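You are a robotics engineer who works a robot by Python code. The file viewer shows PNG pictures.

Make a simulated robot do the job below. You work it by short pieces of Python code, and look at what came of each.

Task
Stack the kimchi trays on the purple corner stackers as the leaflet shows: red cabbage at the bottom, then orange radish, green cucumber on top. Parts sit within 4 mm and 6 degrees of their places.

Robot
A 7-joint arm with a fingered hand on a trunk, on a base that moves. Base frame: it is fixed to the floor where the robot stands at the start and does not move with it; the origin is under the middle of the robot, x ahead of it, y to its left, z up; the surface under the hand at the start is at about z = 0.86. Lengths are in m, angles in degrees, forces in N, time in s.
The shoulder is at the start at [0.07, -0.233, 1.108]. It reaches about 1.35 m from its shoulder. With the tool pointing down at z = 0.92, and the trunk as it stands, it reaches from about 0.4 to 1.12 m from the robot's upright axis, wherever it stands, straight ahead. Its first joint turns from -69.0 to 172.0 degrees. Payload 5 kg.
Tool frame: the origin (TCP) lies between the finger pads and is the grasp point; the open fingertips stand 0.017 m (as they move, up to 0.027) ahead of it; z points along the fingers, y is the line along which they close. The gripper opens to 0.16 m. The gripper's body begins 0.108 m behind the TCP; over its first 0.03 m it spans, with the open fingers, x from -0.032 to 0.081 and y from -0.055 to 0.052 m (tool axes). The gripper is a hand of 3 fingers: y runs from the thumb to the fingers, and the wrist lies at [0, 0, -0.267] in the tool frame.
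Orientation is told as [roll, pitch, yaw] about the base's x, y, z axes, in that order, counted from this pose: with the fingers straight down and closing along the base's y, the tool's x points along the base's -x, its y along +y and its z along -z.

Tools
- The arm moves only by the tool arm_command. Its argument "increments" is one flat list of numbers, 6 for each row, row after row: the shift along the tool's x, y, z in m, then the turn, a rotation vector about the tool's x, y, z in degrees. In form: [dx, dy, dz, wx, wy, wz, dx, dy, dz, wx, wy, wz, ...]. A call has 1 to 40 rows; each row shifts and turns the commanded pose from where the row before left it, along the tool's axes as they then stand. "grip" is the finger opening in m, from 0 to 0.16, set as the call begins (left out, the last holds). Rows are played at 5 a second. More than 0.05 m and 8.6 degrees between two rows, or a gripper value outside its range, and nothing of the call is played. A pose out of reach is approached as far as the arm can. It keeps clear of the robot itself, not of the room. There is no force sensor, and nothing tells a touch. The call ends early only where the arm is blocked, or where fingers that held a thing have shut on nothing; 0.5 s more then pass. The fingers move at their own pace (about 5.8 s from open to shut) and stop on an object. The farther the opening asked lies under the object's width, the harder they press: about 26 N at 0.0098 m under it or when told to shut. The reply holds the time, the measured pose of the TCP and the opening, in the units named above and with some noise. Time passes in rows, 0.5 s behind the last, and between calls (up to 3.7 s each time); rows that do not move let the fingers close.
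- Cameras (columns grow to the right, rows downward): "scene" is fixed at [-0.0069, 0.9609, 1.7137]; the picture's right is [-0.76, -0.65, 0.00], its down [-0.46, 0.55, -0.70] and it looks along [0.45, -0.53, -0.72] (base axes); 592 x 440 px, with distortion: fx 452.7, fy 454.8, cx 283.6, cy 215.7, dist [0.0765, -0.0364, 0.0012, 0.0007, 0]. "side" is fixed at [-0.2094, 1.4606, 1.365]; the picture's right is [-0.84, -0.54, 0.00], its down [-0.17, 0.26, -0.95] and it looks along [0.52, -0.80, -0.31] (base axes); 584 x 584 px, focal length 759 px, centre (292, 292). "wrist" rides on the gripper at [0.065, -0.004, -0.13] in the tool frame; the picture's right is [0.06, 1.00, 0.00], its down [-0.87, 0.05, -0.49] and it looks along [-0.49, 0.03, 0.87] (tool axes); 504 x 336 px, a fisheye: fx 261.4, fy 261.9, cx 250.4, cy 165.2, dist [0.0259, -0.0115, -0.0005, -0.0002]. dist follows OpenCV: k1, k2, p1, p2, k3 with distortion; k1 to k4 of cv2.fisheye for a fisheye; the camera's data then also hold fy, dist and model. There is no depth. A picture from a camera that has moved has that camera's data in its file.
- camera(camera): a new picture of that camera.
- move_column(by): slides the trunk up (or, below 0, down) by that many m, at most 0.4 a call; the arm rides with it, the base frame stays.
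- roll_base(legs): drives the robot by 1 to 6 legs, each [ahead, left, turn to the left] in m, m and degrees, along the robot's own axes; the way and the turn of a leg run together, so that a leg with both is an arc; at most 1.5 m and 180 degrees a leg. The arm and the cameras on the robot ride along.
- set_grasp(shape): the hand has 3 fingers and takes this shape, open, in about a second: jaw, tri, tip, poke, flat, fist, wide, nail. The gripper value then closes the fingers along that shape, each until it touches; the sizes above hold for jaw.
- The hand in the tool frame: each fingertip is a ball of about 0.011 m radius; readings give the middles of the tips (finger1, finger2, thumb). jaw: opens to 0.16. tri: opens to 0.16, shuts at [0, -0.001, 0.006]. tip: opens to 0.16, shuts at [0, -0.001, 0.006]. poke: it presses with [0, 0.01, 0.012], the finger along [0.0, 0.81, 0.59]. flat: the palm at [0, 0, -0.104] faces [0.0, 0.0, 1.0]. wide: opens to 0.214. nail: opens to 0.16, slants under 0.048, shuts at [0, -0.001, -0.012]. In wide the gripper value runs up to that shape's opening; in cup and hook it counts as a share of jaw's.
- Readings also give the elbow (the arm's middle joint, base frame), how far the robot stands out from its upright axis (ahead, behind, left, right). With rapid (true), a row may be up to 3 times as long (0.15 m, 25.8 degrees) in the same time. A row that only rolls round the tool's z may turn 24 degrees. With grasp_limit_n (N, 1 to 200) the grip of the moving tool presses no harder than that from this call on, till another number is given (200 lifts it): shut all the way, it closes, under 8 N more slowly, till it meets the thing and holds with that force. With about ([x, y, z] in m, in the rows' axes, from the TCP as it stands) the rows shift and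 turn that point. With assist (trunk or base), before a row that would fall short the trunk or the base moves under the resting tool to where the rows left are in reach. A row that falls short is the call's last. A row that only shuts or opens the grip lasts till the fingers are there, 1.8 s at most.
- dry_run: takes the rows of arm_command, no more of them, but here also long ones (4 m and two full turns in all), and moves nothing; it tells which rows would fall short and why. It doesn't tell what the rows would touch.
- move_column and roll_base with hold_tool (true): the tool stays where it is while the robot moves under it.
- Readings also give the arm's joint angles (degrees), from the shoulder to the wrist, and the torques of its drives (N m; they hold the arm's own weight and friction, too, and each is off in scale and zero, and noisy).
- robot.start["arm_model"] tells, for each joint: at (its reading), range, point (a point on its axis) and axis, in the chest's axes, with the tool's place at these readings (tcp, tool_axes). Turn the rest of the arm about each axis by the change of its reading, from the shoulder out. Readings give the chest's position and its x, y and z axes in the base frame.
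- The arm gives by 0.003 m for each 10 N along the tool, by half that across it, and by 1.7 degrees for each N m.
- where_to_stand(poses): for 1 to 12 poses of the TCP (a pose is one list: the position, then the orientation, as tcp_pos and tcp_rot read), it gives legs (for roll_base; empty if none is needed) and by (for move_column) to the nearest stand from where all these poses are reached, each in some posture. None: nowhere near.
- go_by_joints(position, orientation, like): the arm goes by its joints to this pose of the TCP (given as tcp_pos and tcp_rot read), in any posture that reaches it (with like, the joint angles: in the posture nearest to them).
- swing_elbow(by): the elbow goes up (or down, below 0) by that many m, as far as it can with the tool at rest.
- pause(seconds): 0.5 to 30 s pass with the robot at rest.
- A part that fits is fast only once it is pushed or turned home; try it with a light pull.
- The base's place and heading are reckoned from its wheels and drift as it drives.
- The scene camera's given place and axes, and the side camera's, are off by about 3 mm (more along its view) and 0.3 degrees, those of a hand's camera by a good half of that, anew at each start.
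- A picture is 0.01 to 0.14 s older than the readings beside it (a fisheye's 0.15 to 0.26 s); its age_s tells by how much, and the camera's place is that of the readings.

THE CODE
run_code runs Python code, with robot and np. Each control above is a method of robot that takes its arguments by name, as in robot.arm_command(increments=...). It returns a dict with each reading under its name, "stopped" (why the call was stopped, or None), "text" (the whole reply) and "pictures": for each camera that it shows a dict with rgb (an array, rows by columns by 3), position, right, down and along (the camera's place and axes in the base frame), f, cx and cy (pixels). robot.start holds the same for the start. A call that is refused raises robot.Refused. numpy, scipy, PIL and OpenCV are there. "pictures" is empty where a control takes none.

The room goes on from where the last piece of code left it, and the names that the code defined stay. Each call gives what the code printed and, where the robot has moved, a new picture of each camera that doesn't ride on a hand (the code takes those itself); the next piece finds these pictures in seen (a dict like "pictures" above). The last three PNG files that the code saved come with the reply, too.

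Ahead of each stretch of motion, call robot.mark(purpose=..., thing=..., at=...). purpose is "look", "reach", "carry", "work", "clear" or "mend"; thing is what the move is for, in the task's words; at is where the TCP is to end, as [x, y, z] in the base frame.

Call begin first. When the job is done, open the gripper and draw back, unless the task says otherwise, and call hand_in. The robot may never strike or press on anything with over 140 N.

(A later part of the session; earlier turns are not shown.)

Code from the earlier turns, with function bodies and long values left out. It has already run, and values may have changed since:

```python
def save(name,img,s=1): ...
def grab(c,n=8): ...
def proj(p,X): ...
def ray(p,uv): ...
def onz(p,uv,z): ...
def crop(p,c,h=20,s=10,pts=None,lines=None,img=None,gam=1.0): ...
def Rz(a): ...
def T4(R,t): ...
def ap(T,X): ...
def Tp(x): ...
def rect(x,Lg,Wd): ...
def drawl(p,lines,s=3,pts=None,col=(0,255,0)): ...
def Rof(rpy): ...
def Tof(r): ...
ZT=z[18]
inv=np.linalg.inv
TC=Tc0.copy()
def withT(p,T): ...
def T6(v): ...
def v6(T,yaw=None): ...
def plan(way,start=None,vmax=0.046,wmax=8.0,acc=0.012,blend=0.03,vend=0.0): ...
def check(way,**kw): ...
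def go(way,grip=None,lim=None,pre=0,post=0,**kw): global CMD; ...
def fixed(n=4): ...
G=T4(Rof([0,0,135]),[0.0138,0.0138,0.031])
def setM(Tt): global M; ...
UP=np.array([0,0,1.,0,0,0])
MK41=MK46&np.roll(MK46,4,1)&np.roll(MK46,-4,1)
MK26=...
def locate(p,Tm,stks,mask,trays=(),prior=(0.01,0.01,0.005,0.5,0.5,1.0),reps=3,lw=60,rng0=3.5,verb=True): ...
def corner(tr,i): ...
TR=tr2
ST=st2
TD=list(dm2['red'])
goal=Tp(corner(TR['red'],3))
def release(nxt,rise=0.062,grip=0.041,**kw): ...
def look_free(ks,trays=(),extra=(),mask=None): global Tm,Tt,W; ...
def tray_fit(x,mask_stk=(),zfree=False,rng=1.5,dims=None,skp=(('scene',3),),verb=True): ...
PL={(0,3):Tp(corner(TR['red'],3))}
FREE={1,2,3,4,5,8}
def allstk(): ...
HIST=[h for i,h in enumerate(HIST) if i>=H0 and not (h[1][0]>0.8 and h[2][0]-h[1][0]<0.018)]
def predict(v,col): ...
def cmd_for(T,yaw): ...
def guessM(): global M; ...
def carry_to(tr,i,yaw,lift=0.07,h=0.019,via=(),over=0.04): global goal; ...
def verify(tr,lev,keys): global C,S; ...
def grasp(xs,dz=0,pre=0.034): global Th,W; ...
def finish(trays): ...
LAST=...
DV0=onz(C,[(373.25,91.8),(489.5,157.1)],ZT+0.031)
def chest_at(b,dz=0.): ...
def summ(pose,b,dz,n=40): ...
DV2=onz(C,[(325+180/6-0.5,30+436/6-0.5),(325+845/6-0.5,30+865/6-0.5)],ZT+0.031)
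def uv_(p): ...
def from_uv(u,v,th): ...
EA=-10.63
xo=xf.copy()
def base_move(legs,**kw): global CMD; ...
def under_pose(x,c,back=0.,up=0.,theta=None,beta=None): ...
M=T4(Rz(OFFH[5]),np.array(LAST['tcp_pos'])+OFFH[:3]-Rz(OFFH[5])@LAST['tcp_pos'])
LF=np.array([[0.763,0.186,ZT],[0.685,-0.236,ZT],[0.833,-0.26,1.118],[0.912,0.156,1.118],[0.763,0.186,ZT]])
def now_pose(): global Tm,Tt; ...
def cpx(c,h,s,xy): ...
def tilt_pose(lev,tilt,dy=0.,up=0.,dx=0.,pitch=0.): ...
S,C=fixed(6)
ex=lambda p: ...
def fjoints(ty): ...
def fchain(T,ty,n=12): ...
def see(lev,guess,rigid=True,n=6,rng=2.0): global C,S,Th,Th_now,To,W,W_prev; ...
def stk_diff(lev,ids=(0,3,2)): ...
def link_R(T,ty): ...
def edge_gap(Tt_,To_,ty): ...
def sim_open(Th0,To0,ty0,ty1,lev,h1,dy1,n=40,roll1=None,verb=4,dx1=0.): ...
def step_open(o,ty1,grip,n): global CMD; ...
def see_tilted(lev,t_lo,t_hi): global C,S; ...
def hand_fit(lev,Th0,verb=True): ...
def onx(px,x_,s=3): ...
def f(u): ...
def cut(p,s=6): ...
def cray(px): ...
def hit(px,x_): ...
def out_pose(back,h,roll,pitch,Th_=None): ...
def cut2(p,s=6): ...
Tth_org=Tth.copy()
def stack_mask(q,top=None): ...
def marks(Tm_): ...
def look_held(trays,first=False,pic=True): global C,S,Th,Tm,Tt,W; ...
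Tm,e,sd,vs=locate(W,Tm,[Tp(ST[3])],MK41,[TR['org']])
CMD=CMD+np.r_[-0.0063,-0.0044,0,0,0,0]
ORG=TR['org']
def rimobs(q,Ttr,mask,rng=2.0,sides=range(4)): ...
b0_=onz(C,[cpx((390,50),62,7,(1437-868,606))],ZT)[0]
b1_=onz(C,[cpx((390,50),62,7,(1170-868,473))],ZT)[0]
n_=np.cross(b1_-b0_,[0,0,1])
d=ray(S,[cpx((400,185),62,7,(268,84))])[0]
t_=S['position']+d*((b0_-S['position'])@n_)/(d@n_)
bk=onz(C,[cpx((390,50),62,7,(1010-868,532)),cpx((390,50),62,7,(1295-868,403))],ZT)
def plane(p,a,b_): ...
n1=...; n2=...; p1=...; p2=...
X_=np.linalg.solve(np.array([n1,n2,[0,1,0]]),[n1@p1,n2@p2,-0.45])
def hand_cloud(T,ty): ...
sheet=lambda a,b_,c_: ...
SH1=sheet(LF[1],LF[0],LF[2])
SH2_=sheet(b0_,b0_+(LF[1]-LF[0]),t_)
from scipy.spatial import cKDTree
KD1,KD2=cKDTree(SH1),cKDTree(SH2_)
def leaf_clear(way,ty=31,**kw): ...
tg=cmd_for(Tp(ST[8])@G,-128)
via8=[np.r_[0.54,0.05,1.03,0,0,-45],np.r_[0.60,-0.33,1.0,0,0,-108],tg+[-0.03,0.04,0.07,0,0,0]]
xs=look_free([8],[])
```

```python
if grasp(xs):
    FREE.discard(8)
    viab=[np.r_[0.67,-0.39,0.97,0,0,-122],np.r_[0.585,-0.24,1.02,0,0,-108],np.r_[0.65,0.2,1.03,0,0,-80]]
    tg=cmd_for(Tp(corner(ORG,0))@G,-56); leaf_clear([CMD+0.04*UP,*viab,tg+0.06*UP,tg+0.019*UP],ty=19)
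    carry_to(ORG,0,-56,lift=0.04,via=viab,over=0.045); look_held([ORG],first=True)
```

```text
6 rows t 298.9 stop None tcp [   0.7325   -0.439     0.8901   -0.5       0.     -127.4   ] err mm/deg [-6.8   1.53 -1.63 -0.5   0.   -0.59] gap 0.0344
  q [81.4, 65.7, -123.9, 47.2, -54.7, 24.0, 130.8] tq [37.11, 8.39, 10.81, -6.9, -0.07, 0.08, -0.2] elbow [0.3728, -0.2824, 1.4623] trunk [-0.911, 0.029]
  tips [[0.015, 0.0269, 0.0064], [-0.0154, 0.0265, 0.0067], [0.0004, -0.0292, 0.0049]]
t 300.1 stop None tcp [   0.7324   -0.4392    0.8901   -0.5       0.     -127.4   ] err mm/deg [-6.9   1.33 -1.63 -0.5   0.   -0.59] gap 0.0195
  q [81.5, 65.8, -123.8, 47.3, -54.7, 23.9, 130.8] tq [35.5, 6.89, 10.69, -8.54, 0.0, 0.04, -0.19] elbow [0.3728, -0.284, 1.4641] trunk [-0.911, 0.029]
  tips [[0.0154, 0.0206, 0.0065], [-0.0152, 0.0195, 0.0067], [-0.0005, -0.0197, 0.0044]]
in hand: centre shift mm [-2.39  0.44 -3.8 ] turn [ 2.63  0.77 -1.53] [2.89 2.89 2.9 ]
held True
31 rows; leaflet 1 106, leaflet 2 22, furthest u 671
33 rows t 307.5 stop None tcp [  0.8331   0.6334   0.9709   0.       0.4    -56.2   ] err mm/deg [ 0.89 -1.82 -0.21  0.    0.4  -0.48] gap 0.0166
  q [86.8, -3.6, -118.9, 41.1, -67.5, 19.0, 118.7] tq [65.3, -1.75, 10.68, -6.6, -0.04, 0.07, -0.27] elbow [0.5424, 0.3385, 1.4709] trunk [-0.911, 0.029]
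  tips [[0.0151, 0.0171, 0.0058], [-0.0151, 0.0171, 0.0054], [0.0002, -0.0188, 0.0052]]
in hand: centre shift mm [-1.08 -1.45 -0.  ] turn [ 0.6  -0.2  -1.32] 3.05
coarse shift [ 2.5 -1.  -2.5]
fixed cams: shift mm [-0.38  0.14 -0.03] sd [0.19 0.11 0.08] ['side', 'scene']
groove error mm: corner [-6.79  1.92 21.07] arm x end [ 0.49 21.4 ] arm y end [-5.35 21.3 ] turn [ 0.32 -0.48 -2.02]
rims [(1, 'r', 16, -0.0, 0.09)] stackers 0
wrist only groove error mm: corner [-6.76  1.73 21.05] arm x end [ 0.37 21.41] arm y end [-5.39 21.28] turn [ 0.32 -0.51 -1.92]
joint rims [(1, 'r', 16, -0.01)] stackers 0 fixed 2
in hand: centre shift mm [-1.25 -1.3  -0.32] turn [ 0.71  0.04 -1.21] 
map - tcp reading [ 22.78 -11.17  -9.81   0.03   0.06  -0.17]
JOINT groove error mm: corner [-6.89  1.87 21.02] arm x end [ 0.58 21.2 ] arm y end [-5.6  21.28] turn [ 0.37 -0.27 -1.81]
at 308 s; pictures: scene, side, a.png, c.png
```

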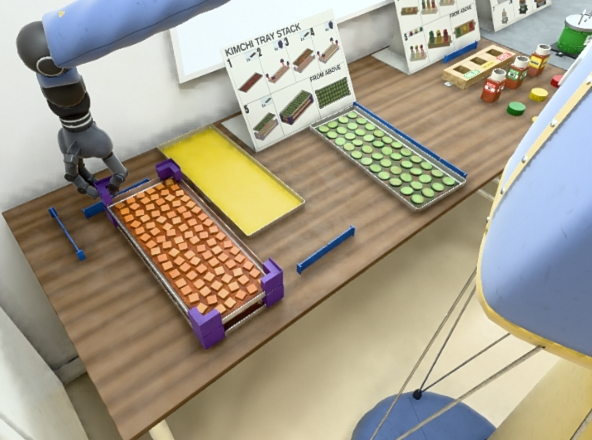

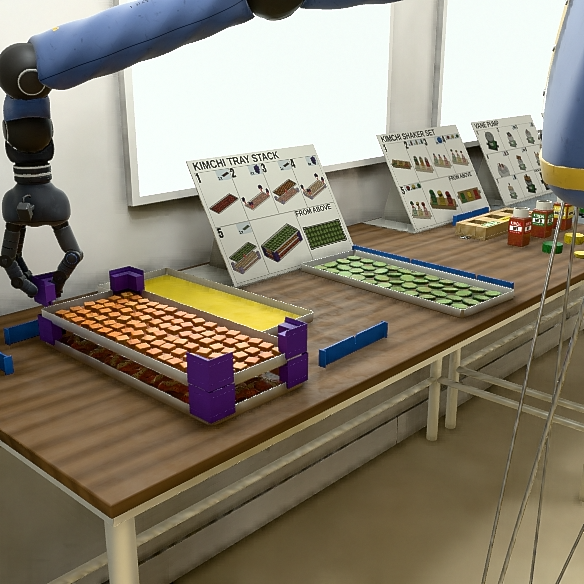

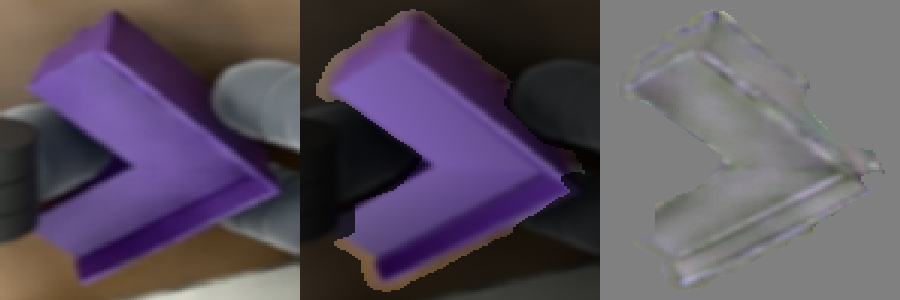

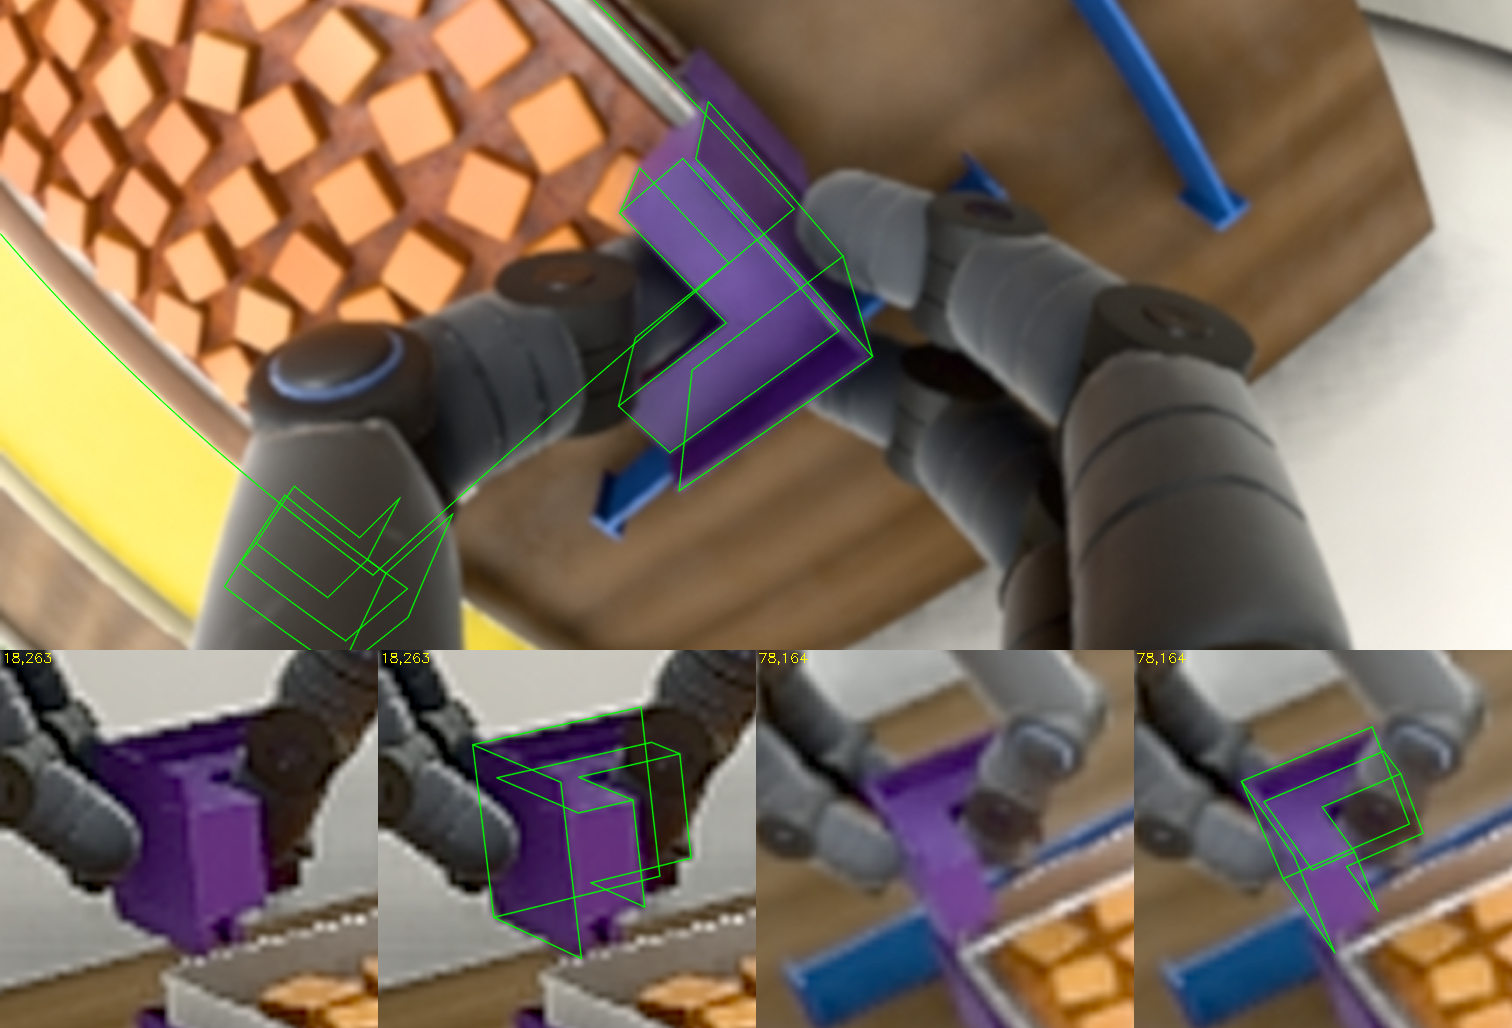

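```python
ok=finish([ORG]); print(ok)
```

```text
move [ -6.61   2.46 -10.13   0.45   0.     1.81]
5 rows t 308.8 stop None tcp [  0.8249   0.6369   0.961    0.2      0.5    -54.4   ] err mm/deg [-0.7  -0.79  0.01 -0.25  0.5  -0.5 ] gap 0.0166
  q [87.2, -3.4, -121.1, 43.5, -65.1, 19.9, 119.7] tq [66.3, -1.44, 11.7, -6.32, 0.05, 0.04, -0.21] elbow [0.5388, 0.3385, 1.474] trunk [-0.911, 0.029]
  tips [[0.0151, 0.0171, 0.0058], [-0.0151, 0.0171, 0.0054], [0.0002, -0.0188, 0.0052]]
in hand: centre shift mm [-0.77 -0.36 -1.01] turn [ 0.71  0.04 -1.31] 3.22
fixed cams: shift mm [-0.05 -0.01 -0.02] sd [0.18 0.13 0.08] ['side', 'scene']
groove error mm: corner [ 2.39 -0.2  11.25] arm x end [-0.44 11.37] arm y end [ 2.63 11.4 ] turn [ 0.22 -0.17 -0.34]
joint rims [(0, 'r', 6, -0.06), (1, 'r', 16, 0.03), (3, 'b', 16, -0.03)] stackers 0 fixed 2
in hand: centre shift mm [-0.62 -0.97 -0.05] turn [ 0.11  0.99 -1.32] 
map - tcp reading [21.09 -9.97 -9.2  -0.09  0.04 -0.27]
JOINT groove error mm: corner [ 4.22 -1.14 12.26] arm x end [-1.3  11.78] arm y end [ 4.38 12.  ] turn [-0.36  0.68 -0.22]
move [ 4.05 -1.89 -2.19 -0.73  0.    0.  ]
4 rows t 309.6 stop None tcp [  0.829    0.6354   0.9598  -0.2      0.1    -54.2   ] err mm/deg [-0.66 -0.4   1.    0.08  0.1  -0.3 ] gap 0.0166
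  q [86.9, -4.4, -122.0, 41.2, -65.6, 21.0, 118.6] tq [63.66, -0.88, 10.93, -7.06, -0.22, 0.04, -0.13] elbow [0.5386, 0.346, 1.4739] trunk [-0.911, 0.029]
  tips [[0.0151, 0.0171, 0.0058], [-0.0151, 0.0171, 0.0054], [0.0002, -0.0188, 0.0052]]
in hand: centre shift mm [-0.96 -0.56 -1.12] turn [ 0.11  0.99 -1.21] 3.02
fixed cams: shift mm [-0.53  0.16 -0.21] sd [0.19 0.14 0.08] ['side', 'scene']
groove error mm: corner [-0.83 -0.05 10.47] arm x end [-0.22  9.91] arm y end [-0.65 10.59] turn [ 0.17  0.78 -0.24]
joint rims [(0, 'r', 4, -0.19), (1, 'r', 15, -0.02), (3, 'b', 15, -0.07)] stackers 0 fixed 2
in hand: centre shift mm [-1.02 -0.91 -0.45] turn [-0.11  1.88 -1.13] 
map - tcp reading [ 20.9  -10.42  -9.2   -0.04   0.09  -0.55]
JOINT groove error mm: corner [-0.71  0.26 10.75] arm x end [0.19 9.63] arm y end [-0.64 10.68] turn [-0.09  1.57 -0.1 ]
5 rows t 310.7 stop None tcp [  0.8292   0.6356   0.9528  -0.5      0.     -54.4   ] err mm/deg [ 0.4  -0.39  0.86 -0.22  0.   -0.5 ] gap 0.0162
  q [86.3, -4.6, -122.1, 40.6, -65.4, 20.9, 118.4] tq [64.64, -1.12, 10.37, -7.51, -0.08, -0.03, -0.27] elbow [0.5323, 0.3473, 1.4703] trunk [-0.911, 0.029]
  tips [[0.0151, 0.0171, 0.0058], [-0.0151, 0.0171, 0.0054], [0.0002, -0.0188, 0.0052]]
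in hand: centre shift mm [-1.04 -1.01 -0.2 ] turn [-0.11  1.88 -1.09] 3.05
fixed cams: shift mm [-0.   -0.05  0.  ] sd [0.16 0.15 0.08] ['side', 'scene']
groove error mm: corner [-1.   0.2  3.3] arm x end [0.03 2.21] arm y end [-0.82  3.46] turn [ 0.23  1.53 -0.25]
joint rims [(0, 'r', 6, -0.07), (1, 'r', 16, 0.02), (3, 'b', 15, -0.07)] stackers 0 fixed 2
in hand: centre shift mm [-1.03 -1.12 -0.22] turn [-0.31  1.69 -1.12] 
map - tcp reading [ 21.32 -11.31  -9.95  -0.08   0.06  -0.32]
JOINT groove error mm: corner [-1.31  0.72  3.14] arm x end [0.67 2.25] arm y end [-1.27  3.18] turn [ 0.05  1.25 -0.06]
4 rows t 311.6 stop None tcp [  0.8295   0.6355   0.9486  -0.2      0.1    -54.5   ] err mm/deg [ 1.5  -1.14  2.01  0.08  0.1  -0.6 ] gap 0.0163
  q [85.9, -5.0, -122.2, 39.8, -65.3, 21.0, 118.1] tq [62.3, -3.05, 9.52, -7.06, 0.36, 0.14, -0.41] elbow [0.5354, 0.3474, 1.461] trunk [-0.911, 0.029]
  tips [[0.0151, 0.0171, 0.0058], [-0.0151, 0.0171, 0.0054], [0.0002, -0.0188, 0.0052]]
in hand: centre shift mm [-1.05 -0.99 -0.08] turn [-0.3   1.69 -1.01] 3.05
fixed cams: shift mm [ 0.34 -0.17  0.16] sd [0.18 0.15 0.09] ['side', 'scene']
groove error mm: corner [-1.32  0.1  -0.31] arm x end [-0.16 -1.36] arm y end [-1.07 -0.49] turn [-0.24  1.48 -0.35]
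joint rims [(0, 'r', 7, -0.02), (1, 'r', 14, 0.04), (3, 'b', 16, -0.04)] stackers 0 fixed 2
in hand: centre shift mm [-1.29 -0.54 -0.83] turn [ 0.42  1.48 -1.2 ] 
map - tcp reading [ 19.92 -10.32  -8.57  -0.08   0.02  -0.09]
JOINT groove error mm: corner [-0.33  0.75 -0.35] arm x end [ 0.74 -1.21] arm y end [-0.32  0.02] turn [ 0.52  1.21 -0.01]
True
at 312 s; pictures: scene, side, c.png
```

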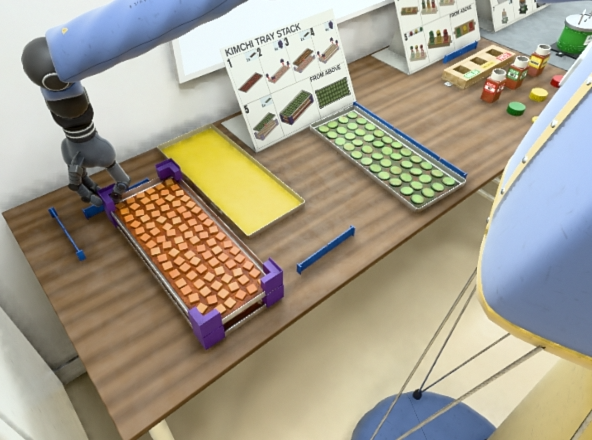

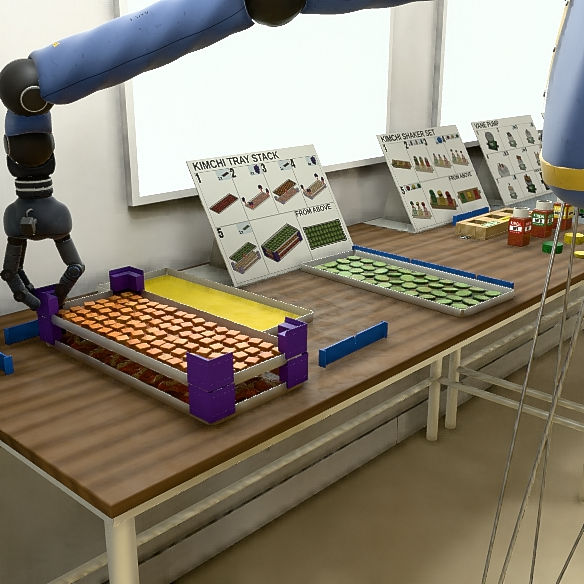

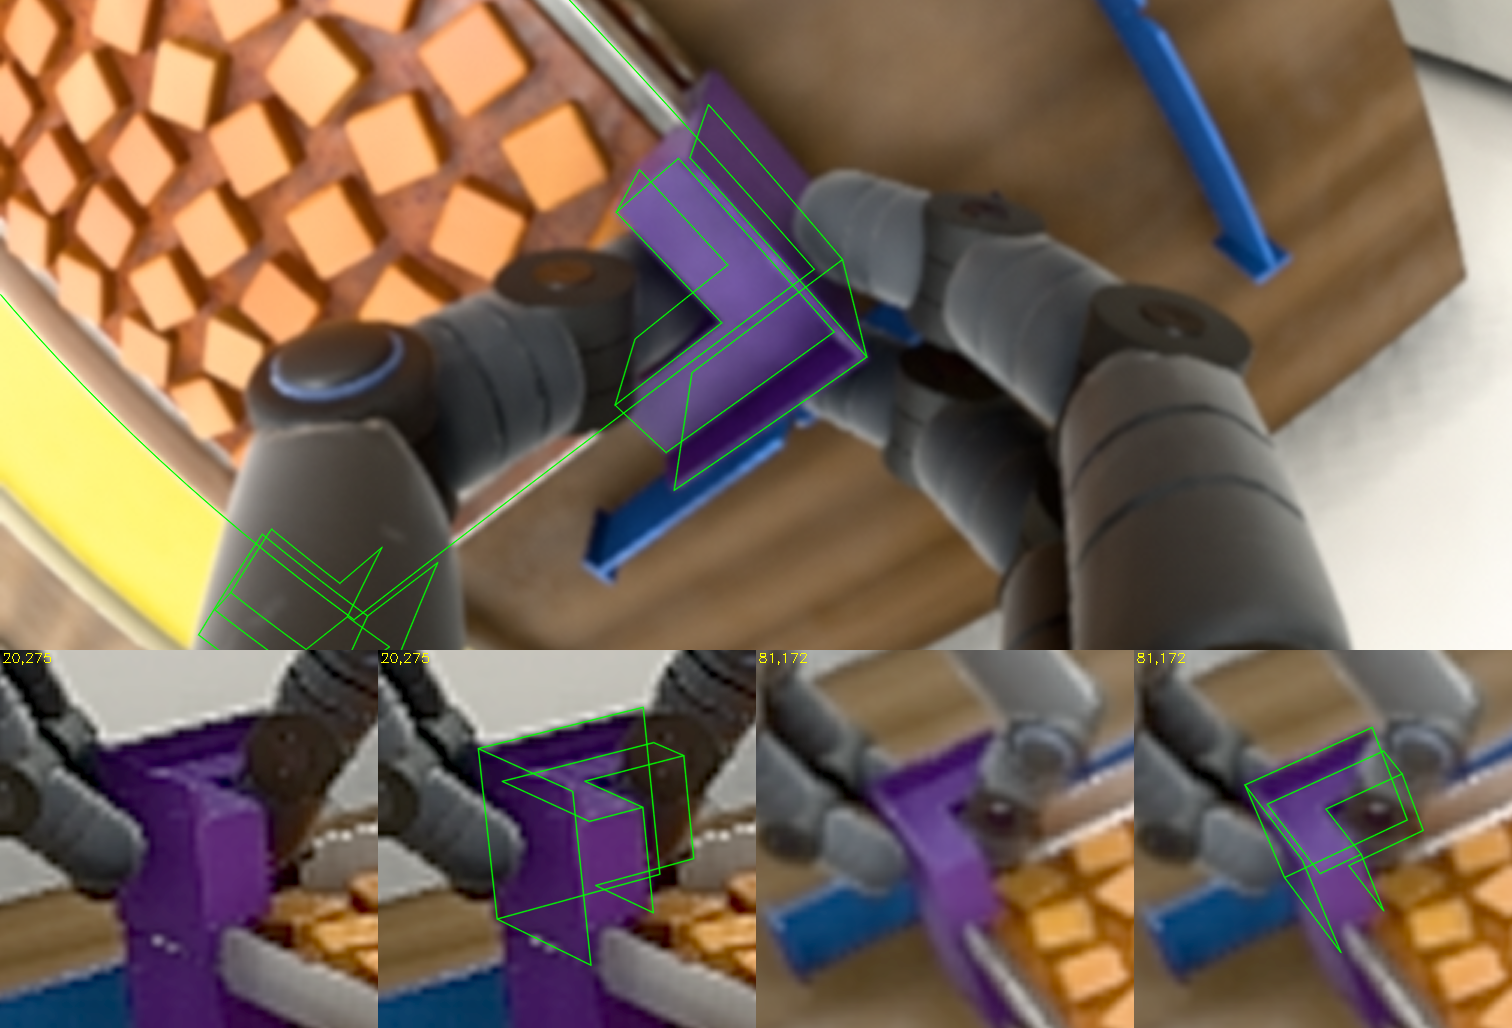

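```python
print('base uv',uv_(np.r_[LAST['robot x, y, heading'][:2],0]), 'DV0',[np.round(uv_(p_),3) for p_ in DV0],'DV2',[np.round(uv_(p_),3) for p_ in DV2],'green',uv_(TR['grn']),'xo',uv_(xo))
xp=from_uv(0.013,0.12,-48.8); print(xp)
pick=v6(under_pose(xp,0.029),90); pre=v6(under_pose(xp,0.029,back=0.135),90); place=v6(tilt_pose(2,17)@inv(Tth_org),137); outp=np.r_[0.49,0.463,1.01,-91,0,137]
for (u,v_,hd_) in ((-0.52,0.40,-21),(-0.52,0.40,-5),(-0.55,0.36,-21),(-0.55,0.36,-5),(-0.5,0.44,-21)):
    b_=np.r_[from_uv(u,v_,0)[:2],hd_+EA]; Tc_=chest_at(b_,0.06); print('stand',u,v_,hd_,np.round(b_,3))
    for nm,p_ in (('pre',pre),('pick',pick),('place',place),('out',outp)): print('  ',nm,summ(p_,b_,0.06,30))
```

```text
base uv [-0.3824  0.3322] DV0 [array([ 0.487, -0.16 ]), array([ 0.038, -0.159])] DV2 [array([ 0.483, -0.066]), array([ 0.037, -0.047])] green [0.2617 0.0414] xo [ 0.0128 -0.2011]
[  0.2412   0.0768   0.8682 -59.43  ]
stand -0.52 0.4 -21 [ -0.231   0.45  -31.63 ]
   pre m9 q[-30, 33, -29, 105, 16, 33, -163] el1.09 j5+38 | m25 q[-6, 47, -72, 102, 55, 25, -147] el1.11 j5+21 | m16 q[6, 48, -91, 101, 68, 20, -143] el1.12 j5+13
   pick m10 q[-16, 30, -38, 100, 18, 25, -162] el1.03 j5+26 | m24 q[13, 42, -87, 97, 60, 13, -143] el1.09 j5+4 | m24 q[13, 42, -87, 97, 60, 13, -143] el1.09 j5+4
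   place m6 q[29, -1, -65, 74, -16, 11, -166] el1.04 j5+13 | m24 q[50, 1, -102, 74, 19, 10, -136] el1.15 j5+7 | m19 q[61, -4, -123, 72, 37, 3, -119] el1.24 j5-1
   out m21 q[26, 13, -65, 92, -14, 6, -151] el1.03 j5+8 | m39 q[47, 16, -98, 92, 16, 6, -131] el1.15 j5+5 | m24 q[63, 10, -123, 91, 39, 0, -116] el1.25 j5-2
stand -0.52 0.4 -5 [ -0.231   0.45  -15.63 ]
   pre m6 q[-45, 22, -10, 106, 12, 38, -166] el1.12 j5+46 | m23 q[-26, 45, -53, 103, 61, 28, -146] el1.13 j5+25 | m23 q[-26, 45, -53, 103, 61, 28, -146] el1.13 j5+25
   pick m12 q[-29, 29, -24, 103, 25, 28, -160] el1.06 j5+29 | m25 q[-14, 42, -54, 100, 55, 20, -147] el1.09 j5+15 | m8 q[6, 47, -86, 98, 76, 10, -140] el1.11 j5-0
   place m9 q[9, -14, -11, 80, -52, -9, 163] el0.99 j5-18 | m38 q[54, 15, -106, 82, 31, 2, -132] el1.19 j5-1 | m26 q[63, 12, -121, 81, 43, -3, -122] el1.25 j5-5
   out m6 q[6, 10, -28, 99, -34, -1, -166] el0.97 j5-3 | m38 q[42, 31, -91, 100, 21, 2, -134] el1.15 j5+1 | m21 q[65, 24, -126, 98, 48, -6, -119] el1.28 j5-6
stand -0.55 0.36 -21 [ -0.268   0.417 -31.63 ]
   pre m6 q[-28, 30, -32, 104, 15, 30, -166] el1.07 j5+35 | m21 q[-5, 44, -72, 102, 53, 23, -151] el1.09 j5+19 | m19 q[6, 45, -89, 101, 65, 18, -147] el1.10 j5+12
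   pick m8 q[-14, 26, -40, 99, 18, 23, -164] el1.01 j5+23 | m26 q[12, 37, -85, 96, 57, 12, -146] el1.06 j5+3 | m26 q[12, 37, -85, 96, 57, 12, -146] el1.06 j5+3
   place m11 q[35, -5, -73, 67, -9, 13, -161] el1.07 j5+16 | m19 q[42, -4, -86, 67, 4, 14, -148] el1.11 j5+14 | m14 q[60, -9, -122, 64, 36, 5, -116] el1.23 j5-1
   out m20 q[27, 8, -65, 87, -15, 6, -152] el1.03 j5+8 | m35 q[41, 12, -88, 87, 7, 7, -137] el1.10 j5+7 | m25 q[63, 6, -122, 85, 38, 0, -114] el1.25 j5-2
stand -0.55 0.36 -5 [ -0.268   0.417 -15.63 ]
   pre m7 q[-40, 25, -19, 106, 21, 35, -165] el1.10 j5+40 | m22 q[-22, 43, -56, 103, 60, 25, -150] el1.11 j5+23 | m14 q[-13, 46, -70, 102, 70, 21, -147] el1.11 j5+16
   pick m10 q[-25, 26, -28, 102, 26, 25, -162] el1.04 j5+26 | m23 q[-8, 40, -61, 99, 57, 16, -149] el1.07 j5+10 | m11 q[6, 43, -84, 97, 73, 9, -143] el1.09 j5-2
   place m6 q[13, -17, -12, 73, -49, -8, 160] el1.01 j5-16 | m34 q[49, 11, -96, 77, 23, 6, -136] el1.16 j5+2 | m27 q[62, 7, -120, 74, 42, -3, -119] el1.25 j5-4
   out m7 q[10, 9, -34, 95, -29, 0, -165] el0.98 j5-2 | m38 q[42, 26, -88, 95, 18, 2, -134] el1.13 j5+1 | m6 q[73, 12, -141, 91, 60, -15, -108] el1.34 j5-9
stand -0.5 0.44 -21 [ -0.204   0.486 -31.63 ]
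   pre m12 q[-32, 36, -27, 104, 17, 35, -160] el1.11 j5+40 | m28 q[-8, 50, -70, 102, 56, 27, -144] el1.13 j5+23 | m13 q[7, 51, -93, 100, 71, 21, -139] el1.14 j5+13
   pick m13 q[-17, 33, -36, 100, 18, 27, -159] el1.05 j5+28 | m27 q[1, 43, -68, 98, 48, 20, -145] el1.09 j5+15 | m22 q[14, 45, -89, 96, 62, 14, -139] el1.11 j5+5
   place m6 q[11, -14, -27, 75, -52, -5, 166] el1.00 j5-12 | m29 q[50, 6, -102, 79, 19, 10, -137] el1.15 j5+7 | m23 q[62, 0, -124, 77, 39, 3, -121] el1.24 j5-1
   out m5 q[10, 5, -37, 94, -42, 0, -167] el0.97 j5-1 | m41 q[52, 20, -106, 95, 23, 6, -128] el1.18 j5+4 | m22 q[64, 14, -125, 94, 40, 1, -118] el1.26 j5-1
at 312 s; pictures: none, as the robot has not moved
```

```python
release(None); PL[(1,0)]=goal
b0=np.array(LAST['robot x, y, heading']); bt=np.r_[from_uv(-0.52,0.40,0)[:2],-14+EA]; th=np.radians(bt[2]-b0[2])
Vm=np.array([[np.sin(th),-(1-np.cos(th))],[1-np.cos(th),np.sin(th)]])/th; leg=np.linalg.solve(Rz(b0[2])[:2,:2]@Vm,bt[:2]-b0[:2]); print(leg,np.degrees(th))
p_=np.r_[0.66,0.42,1.04]; print('hand after',Rz(np.degrees(th))[:2,:2]@(p_[:2]-b0[:2])+bt[:2])
robot.mark(purpose='mend',thing='long blue divider',at=[0.44,-0.135,0.895])
go([CMD+0.07*UP,np.r_[0.78,0.57,1.035,0,0,-35],np.r_[p_,0,0,20]])
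verify(ORG,1,[0,1,2,3])
r=base_move([[float(leg[0]),float(leg[1]),float(np.degrees(th)/1.037)]])
HIST_B=list(HIST)
W=grab('wrist',4); S,C=fixed(); OFFR=np.array([0.015,-0.003,-0.010,0,0,0.8]); now_pose(); q=withT(W,Tm)
dvl=lambda D:[np.array([[*D[0][:2],ZT],[*D[0][:2],ZT+0.031],[*D[1][:2],ZT+0.031],[*D[1][:2],ZT],[*D[0][:2],ZT]])]
save('c.png',drawl(q,[rect(TR['grn'],*TD)]+dvl(DV2),3))
```

```text
4 rows t 313.4 stop None tcp [  0.8292   0.6359   0.949   -0.2      0.1    -54.5   ] err mm/deg [ 1.2  -0.74 -0.09  0.08  0.1  -0.6 ] gap 0.0403
  q [86.0, -4.8, -122.0, 40.2, -65.4, 20.8, 118.3] tq [63.61, -0.96, 10.13, -6.12, -0.07, -0.04, -0.23] elbow [0.5325, 0.3493, 1.4644] trunk [-0.911, 0.029]
  tips [[0.0144, 0.0326, 0.006], [-0.015, 0.0319, 0.0054], [-0.0002, -0.0323, 0.0047]]
[-0.1338  0.0807] -37.730000000000004
hand after [0.4144 0.029 ]
15 rows t 317.4 stop None tcp [ 0.6581  0.4215  1.0423  0.1     0.3    19.6   ] err mm/deg [-1.9  1.5  2.3  0.1  0.3 -0.4] gap 0.0405
  q [104.1, 23.8, -126.6, 100.5, -57.6, 7.3, 68.2] tq [55.15, -3.39, 15.6, -3.9, -0.23, 0.27, -0.19] elbow [0.5597, 0.0719, 1.6278] trunk [-0.911, 0.029]
  tips [[0.0144, 0.0326, 0.006], [-0.015, 0.0319, 0.0054], [-0.0002, -0.0323, 0.0047]]
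corner 0 fixed cams: shift mm [-0.08  0.05 -0.03] sd [0.1  0.06 0.05] ['side', 'scene']
groove error mm: corner [-0.03  0.14 -0.38] arm x end [ 0.34 -0.69] arm y end [-0.23 -0.39] turn [-0.02  0.44  0.28]
corner 1 fixed cams: shift mm [ 0.02 -0.05 -0.05] sd [0.07 0.08 0.05] ['side', 'scene']
groove error mm: corner [ 0.38 -0.14 -0.14] arm x end [-0.12 -0.22] arm y end [ 0.36 -0.29] turn [-0.22  0.12  0.02]
corner 2 fixed cams: shift mm [-0.04  0.21  0.04] sd [0.11 0.11 0.07] ['side', 'scene']
groove error mm: corner [ 0.84  0.92 -0.18] arm x end [0.27 0.08] arm y end [ 1.5  -0.24] turn [-0.08 -0.38 -0.92]
corner 3 fixed cams: shift mm [ 0.12  0.18 -0.17] sd [0.11 0.12 0.09] ['side', 'scene']
groove error mm: corner [ 0.14  0.47 -0.53] arm x end [ 0.63 -0.62] arm y end [-0.01 -0.41] turn [0.18 0.12 0.22]
[-0.1083  0.3583 13.1   ] [ -0.229    0.4491 -24.6   ]
t 320.0 stop None tcp [  0.4179   0.0302   1.0416   0.1      0.2    -18.2   ] err mm/deg [ 1.27  2.12  1.6   0.1   0.2  -0.5 ] gap 0.0405
  q [104.0, 23.8, -126.7, 100.6, -57.6, 7.2, 68.2] tq [53.32, -2.23, 16.6, -4.04, -0.09, 0.33, -0.35] elbow [0.1278, -0.1898, 1.6262] trunk [-0.911, 0.029]
  tips [[0.0144, 0.0326, 0.006], [-0.015, 0.0319, 0.0054], [-0.0002, -0.0323, 0.0047]]
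at 320 s; pictures: scene, side, b.png, c.png
```

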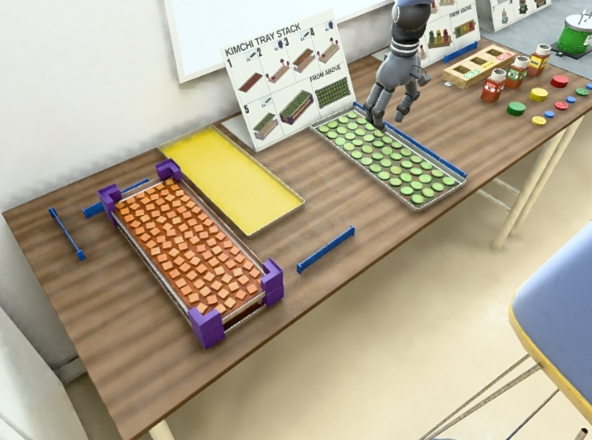

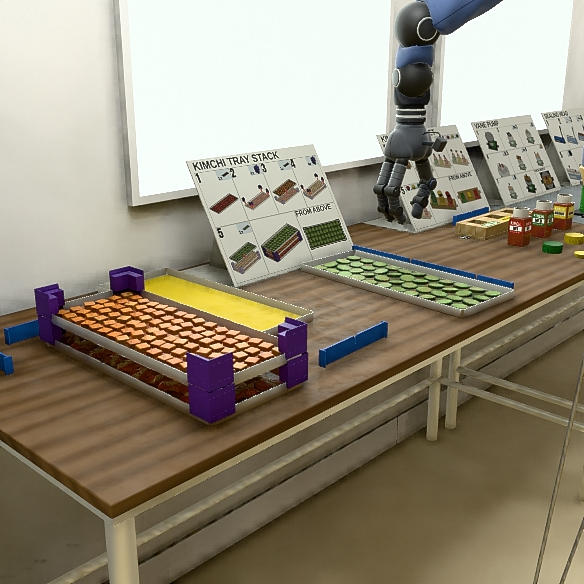

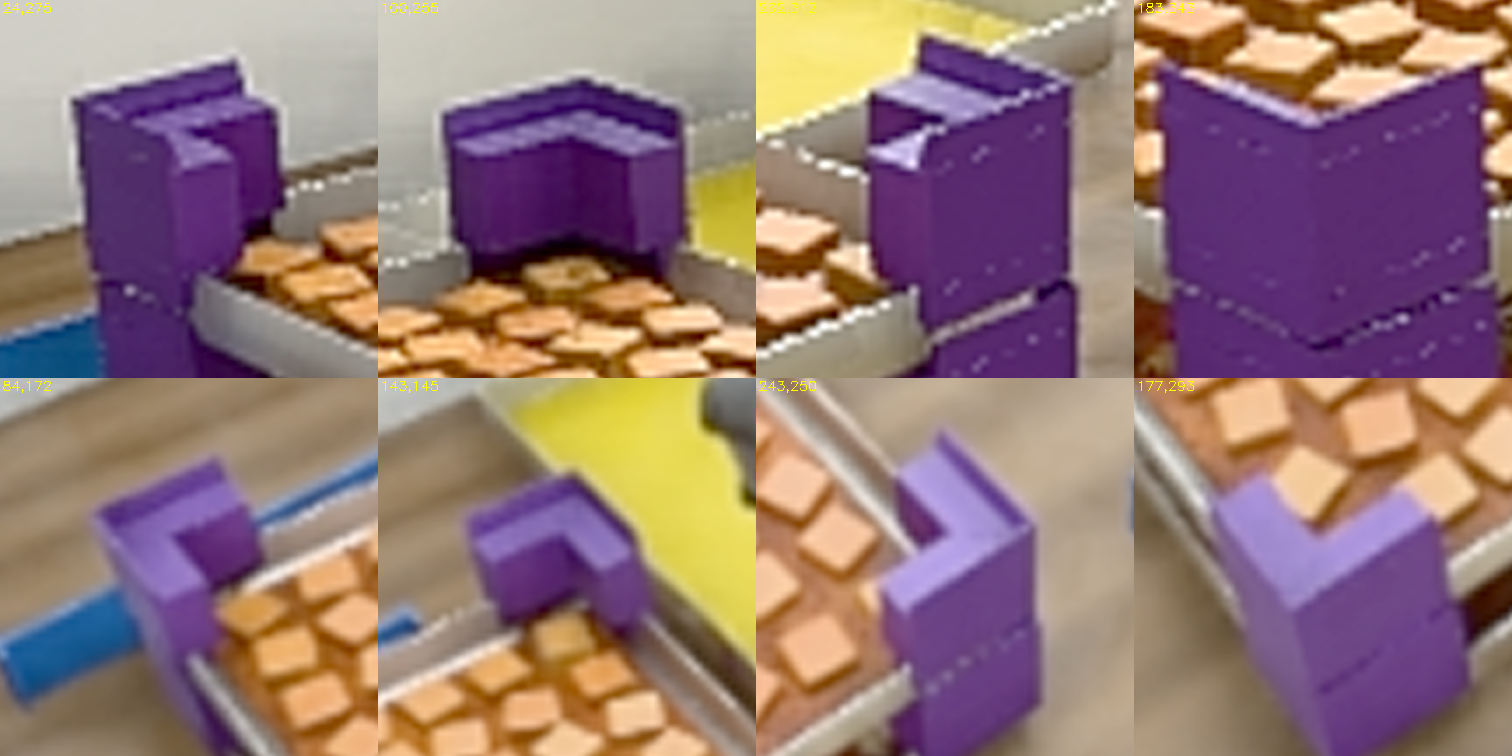

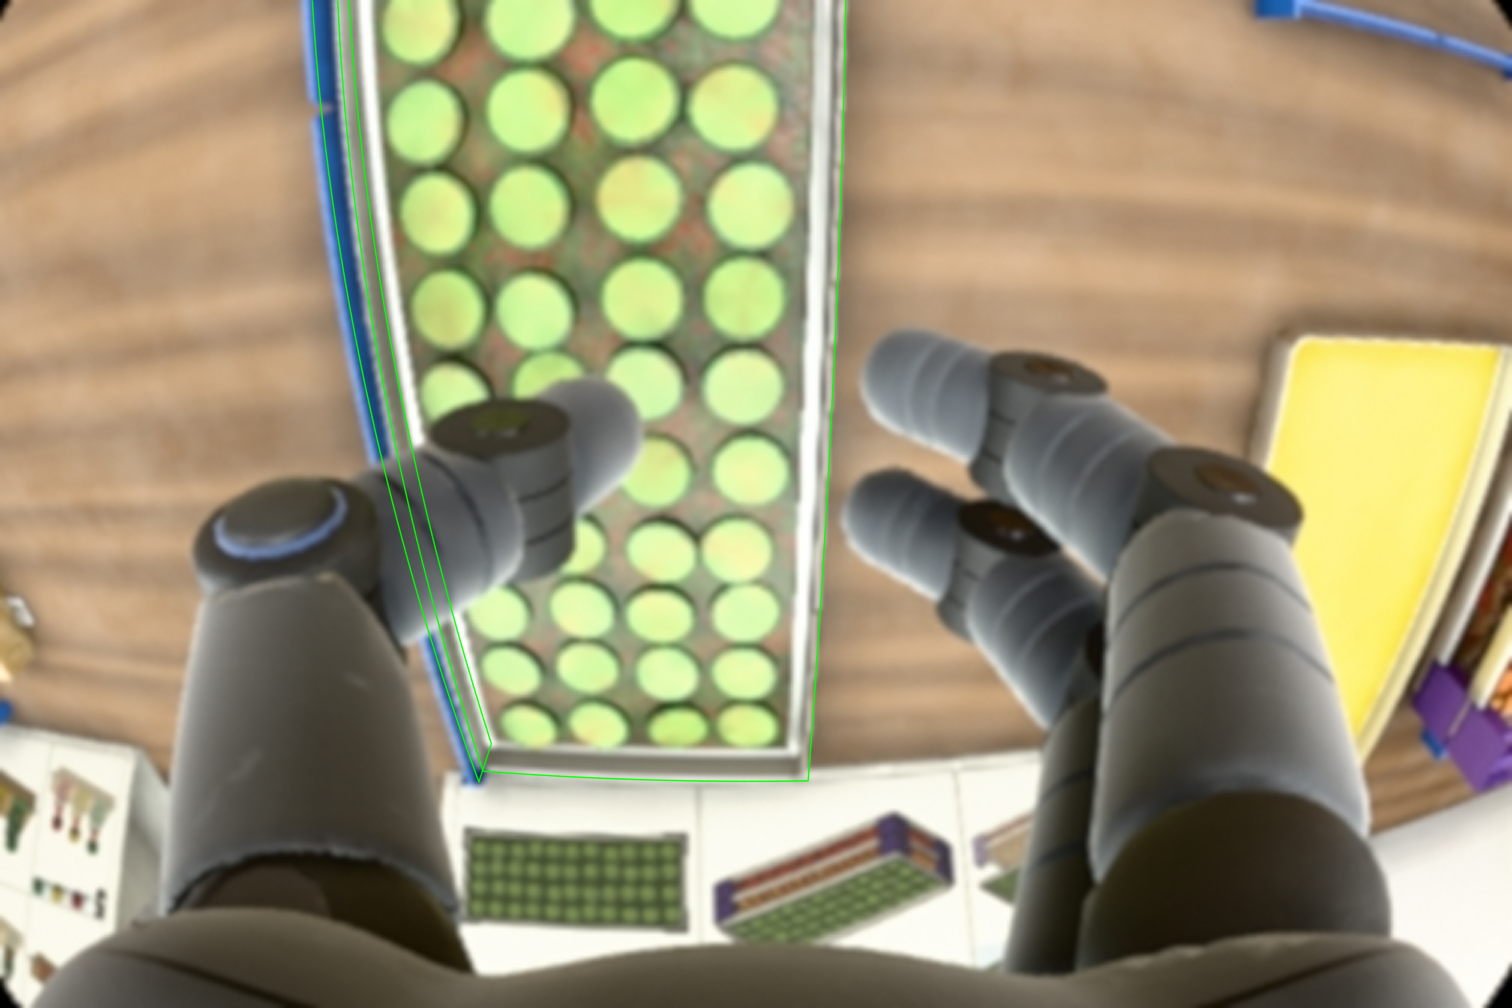

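```python
xg=tray_fit(TR['grn'],allstk()); TR['grn']=xg
Tm,e,sd,vs=locate(W,Tm,[],MK41,[xg],prior=(0.01,0.01,0.004,0.4,0.4,1.0),rng0=3); Tt=Tm@inv(TC)
Tb=lambda b_:T4(Rz(b_[2]),[b_[0],b_[1],0]); b1=np.array(LAST['robot x, y, heading']); Dr=Tb(b1)@inv(Tb(b0))
mv=lambda D,v_,dy:v6(D@T6(v_),v_[5]+dy)
back=mv(inv(Dr),v6(Tof(LAST),CMD[5]),37.7); a_old=back+predict(back,1); a_new=v6(Tt,CMD[5])
Dm=Tp(np.r_[a_new[:2],0,a_new[5]])@inv(Tp(np.r_[a_old[:2],0,a_old[5]])); print('offset here',np.round((a_new-v6(Tof(LAST),CMD[5]))*[1e3,1e3,1e3,1,1,1],2),'z before',a_old[2]-back[2])
HIST=[(mv(Dr,h[0],-37.7),mv(Dr,h[1],-37.7),mv(Dm,h[2],-37.7)) for h in HIST_B]; MY=0.5; setM(Tt)
print('at stack',np.round(predict(np.r_[0.57,0.556,0.95,0,0,137],1)*[1e3,1e3,1e3,1,1,1],1))
q=withT(W,Tm); c_=proj(q,[np.r_[(np.array(DV2[0][:2])+DV2[1][:2])/2,ZT+0.03]])[0]
save('c.png',np.hstack([crop(q,c_,30,12),crop(q,c_,30,12,lines=[rect(xg,*TD)]+dvl(DV2))]))
save('a.png',np.vstack([np.hstack([crop(p,proj(p,[np.r_[D_[:2],ZT+0.02]])[0],16,12,lines=ls) for D_ in DV2 for ls in (None,dvl(DV2)+[rect(xg,*TD)])]) for p in (S,C)]))
```

```text
tray change mm/deg [-0.13 -0.36  0.   -0.16] [('si', 0, 8, -0.15), ('si', 1, 26, 0.1), ('si', 2, 8, 0.0), ('si', 3, 26, 0.29), ('sc', 0, 7, -0.09), ('sc', 1, 19, 0.11), ('sc', 2, 8, -0.1)]
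rims [(0, 'r', 15, -0.03, 0.07), (1, 'r', 29, 0.0, 0.08), (3, 'e', 41, -0.0, 0.22)] stackers 0
offset here [ 17.9   -3.31 -10.13   0.04   0.11   0.76] z before -0.007339580620395525
map - tcp reading [ 17.9   -3.31 -10.13   0.04   0.11   0.76]
at stack [13.3  5.8 -8.9  0.   0.   0.7]
at 320 s; pictures: c.png, a.png
```

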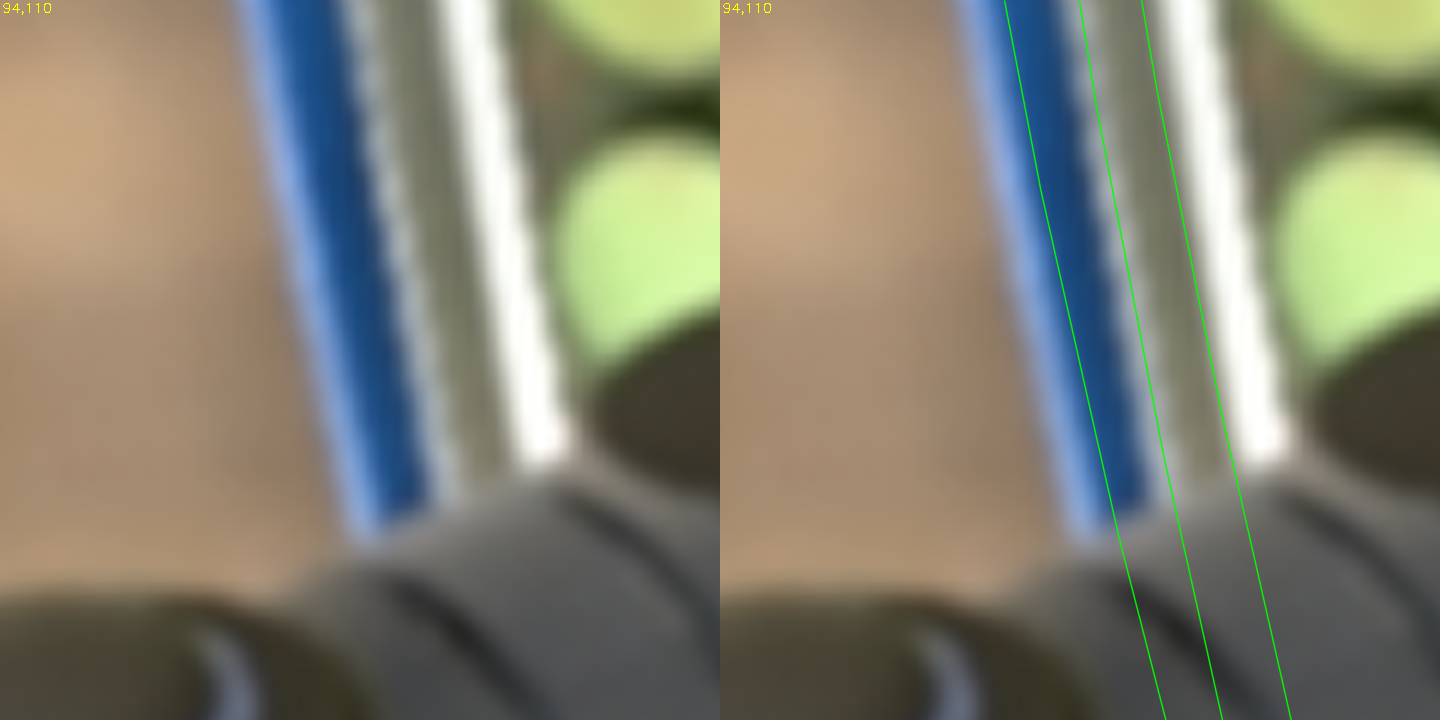

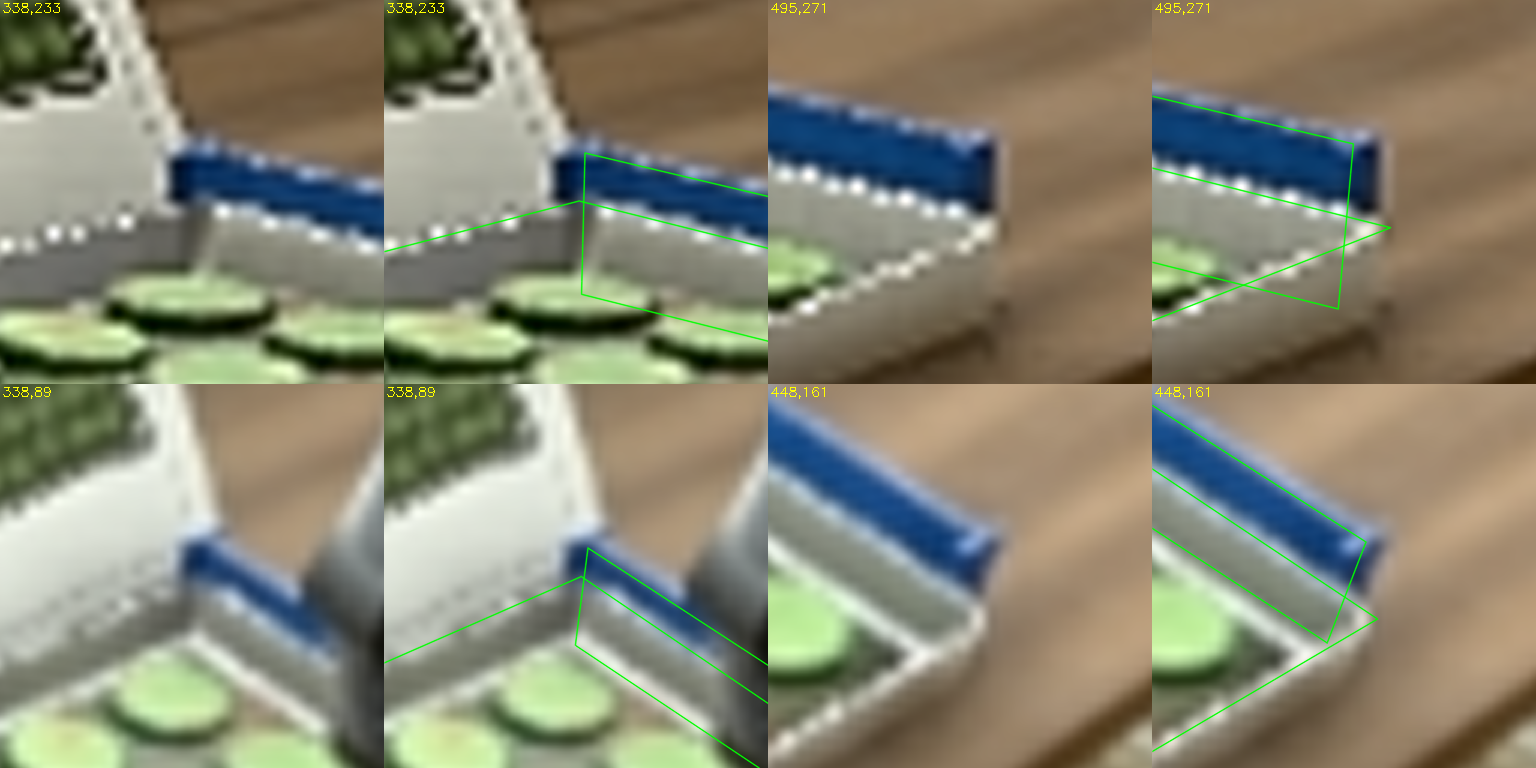

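```python
Wd0=withT(W,Tm)
DV3=[np.array([0.678,-0.199]),np.array([0.232,-0.095])]; dyaw=np.degrees(np.arctan2(*(DV3[0]-DV3[1])[::-1])); dm=(DV3[0]+DV3[1])/2
tg=cmd_for(T4(Rof([0,0,dyaw]),np.r_[dm,ZT+0.066]),dyaw)
go([tg+[0,0.01,0.035,0,0,0],tg],grip=0.024,post=2); guessM()
W=grab('wrist',4); Tm=M@Tof(LAST)@TC
Tm,e,sd,vs=locate(W,Tm,[],MK26,[xg],prior=(0.006,0.006,0.003,0.3,0.3,0.6),rng0=3); Tt=Tm@inv(TC); q=withT(W,Tm)
print(np.round((v6(Tt,CMD[5])-v6(Tof(LAST),CMD[5]))*[1e3,1e3,1e3,1,1,1],2))
save('c.png',drawl(q,[rect(xg,*TD)]+dvl(DV3),3))
save('a.png',np.hstack([crop(q,(245,70),40,9),crop(q,(245,70),40,9,lines=[rect(xg,*TD)]+dvl(DV3))]))
```

```text
11 rows t 322.9 stop None tcp [  0.4374  -0.1441   0.9261  -0.       0.1    -14.4   ] err mm/deg [ 0.87  0.68  1.63 -0.    0.1  -0.69] gap 0.0239
  q [92.9, 30.3, -126.3, 82.0, -55.8, 6.7, 42.8] tq [56.3, -0.14, 15.03, -2.89, -0.14, 0.17, -0.33] elbow [0.0899, -0.2356, 1.5226] trunk [-0.911, 0.029]
  tips [[0.0146, 0.0233, 0.0061], [-0.015, 0.0226, 0.0063], [0.0004, -0.0243, 0.0049]]
rims [(0, 'r', 12, 0.03, 0.2), (1, 'e', 41, -0.01, 0.37), (3, 'r', 33, 0.0, 0.05)] stackers 0
[12.14 -4.67 -8.26  0.13  0.04  0.87]
at 323 s; pictures: scene, side, c.png, a.png
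```

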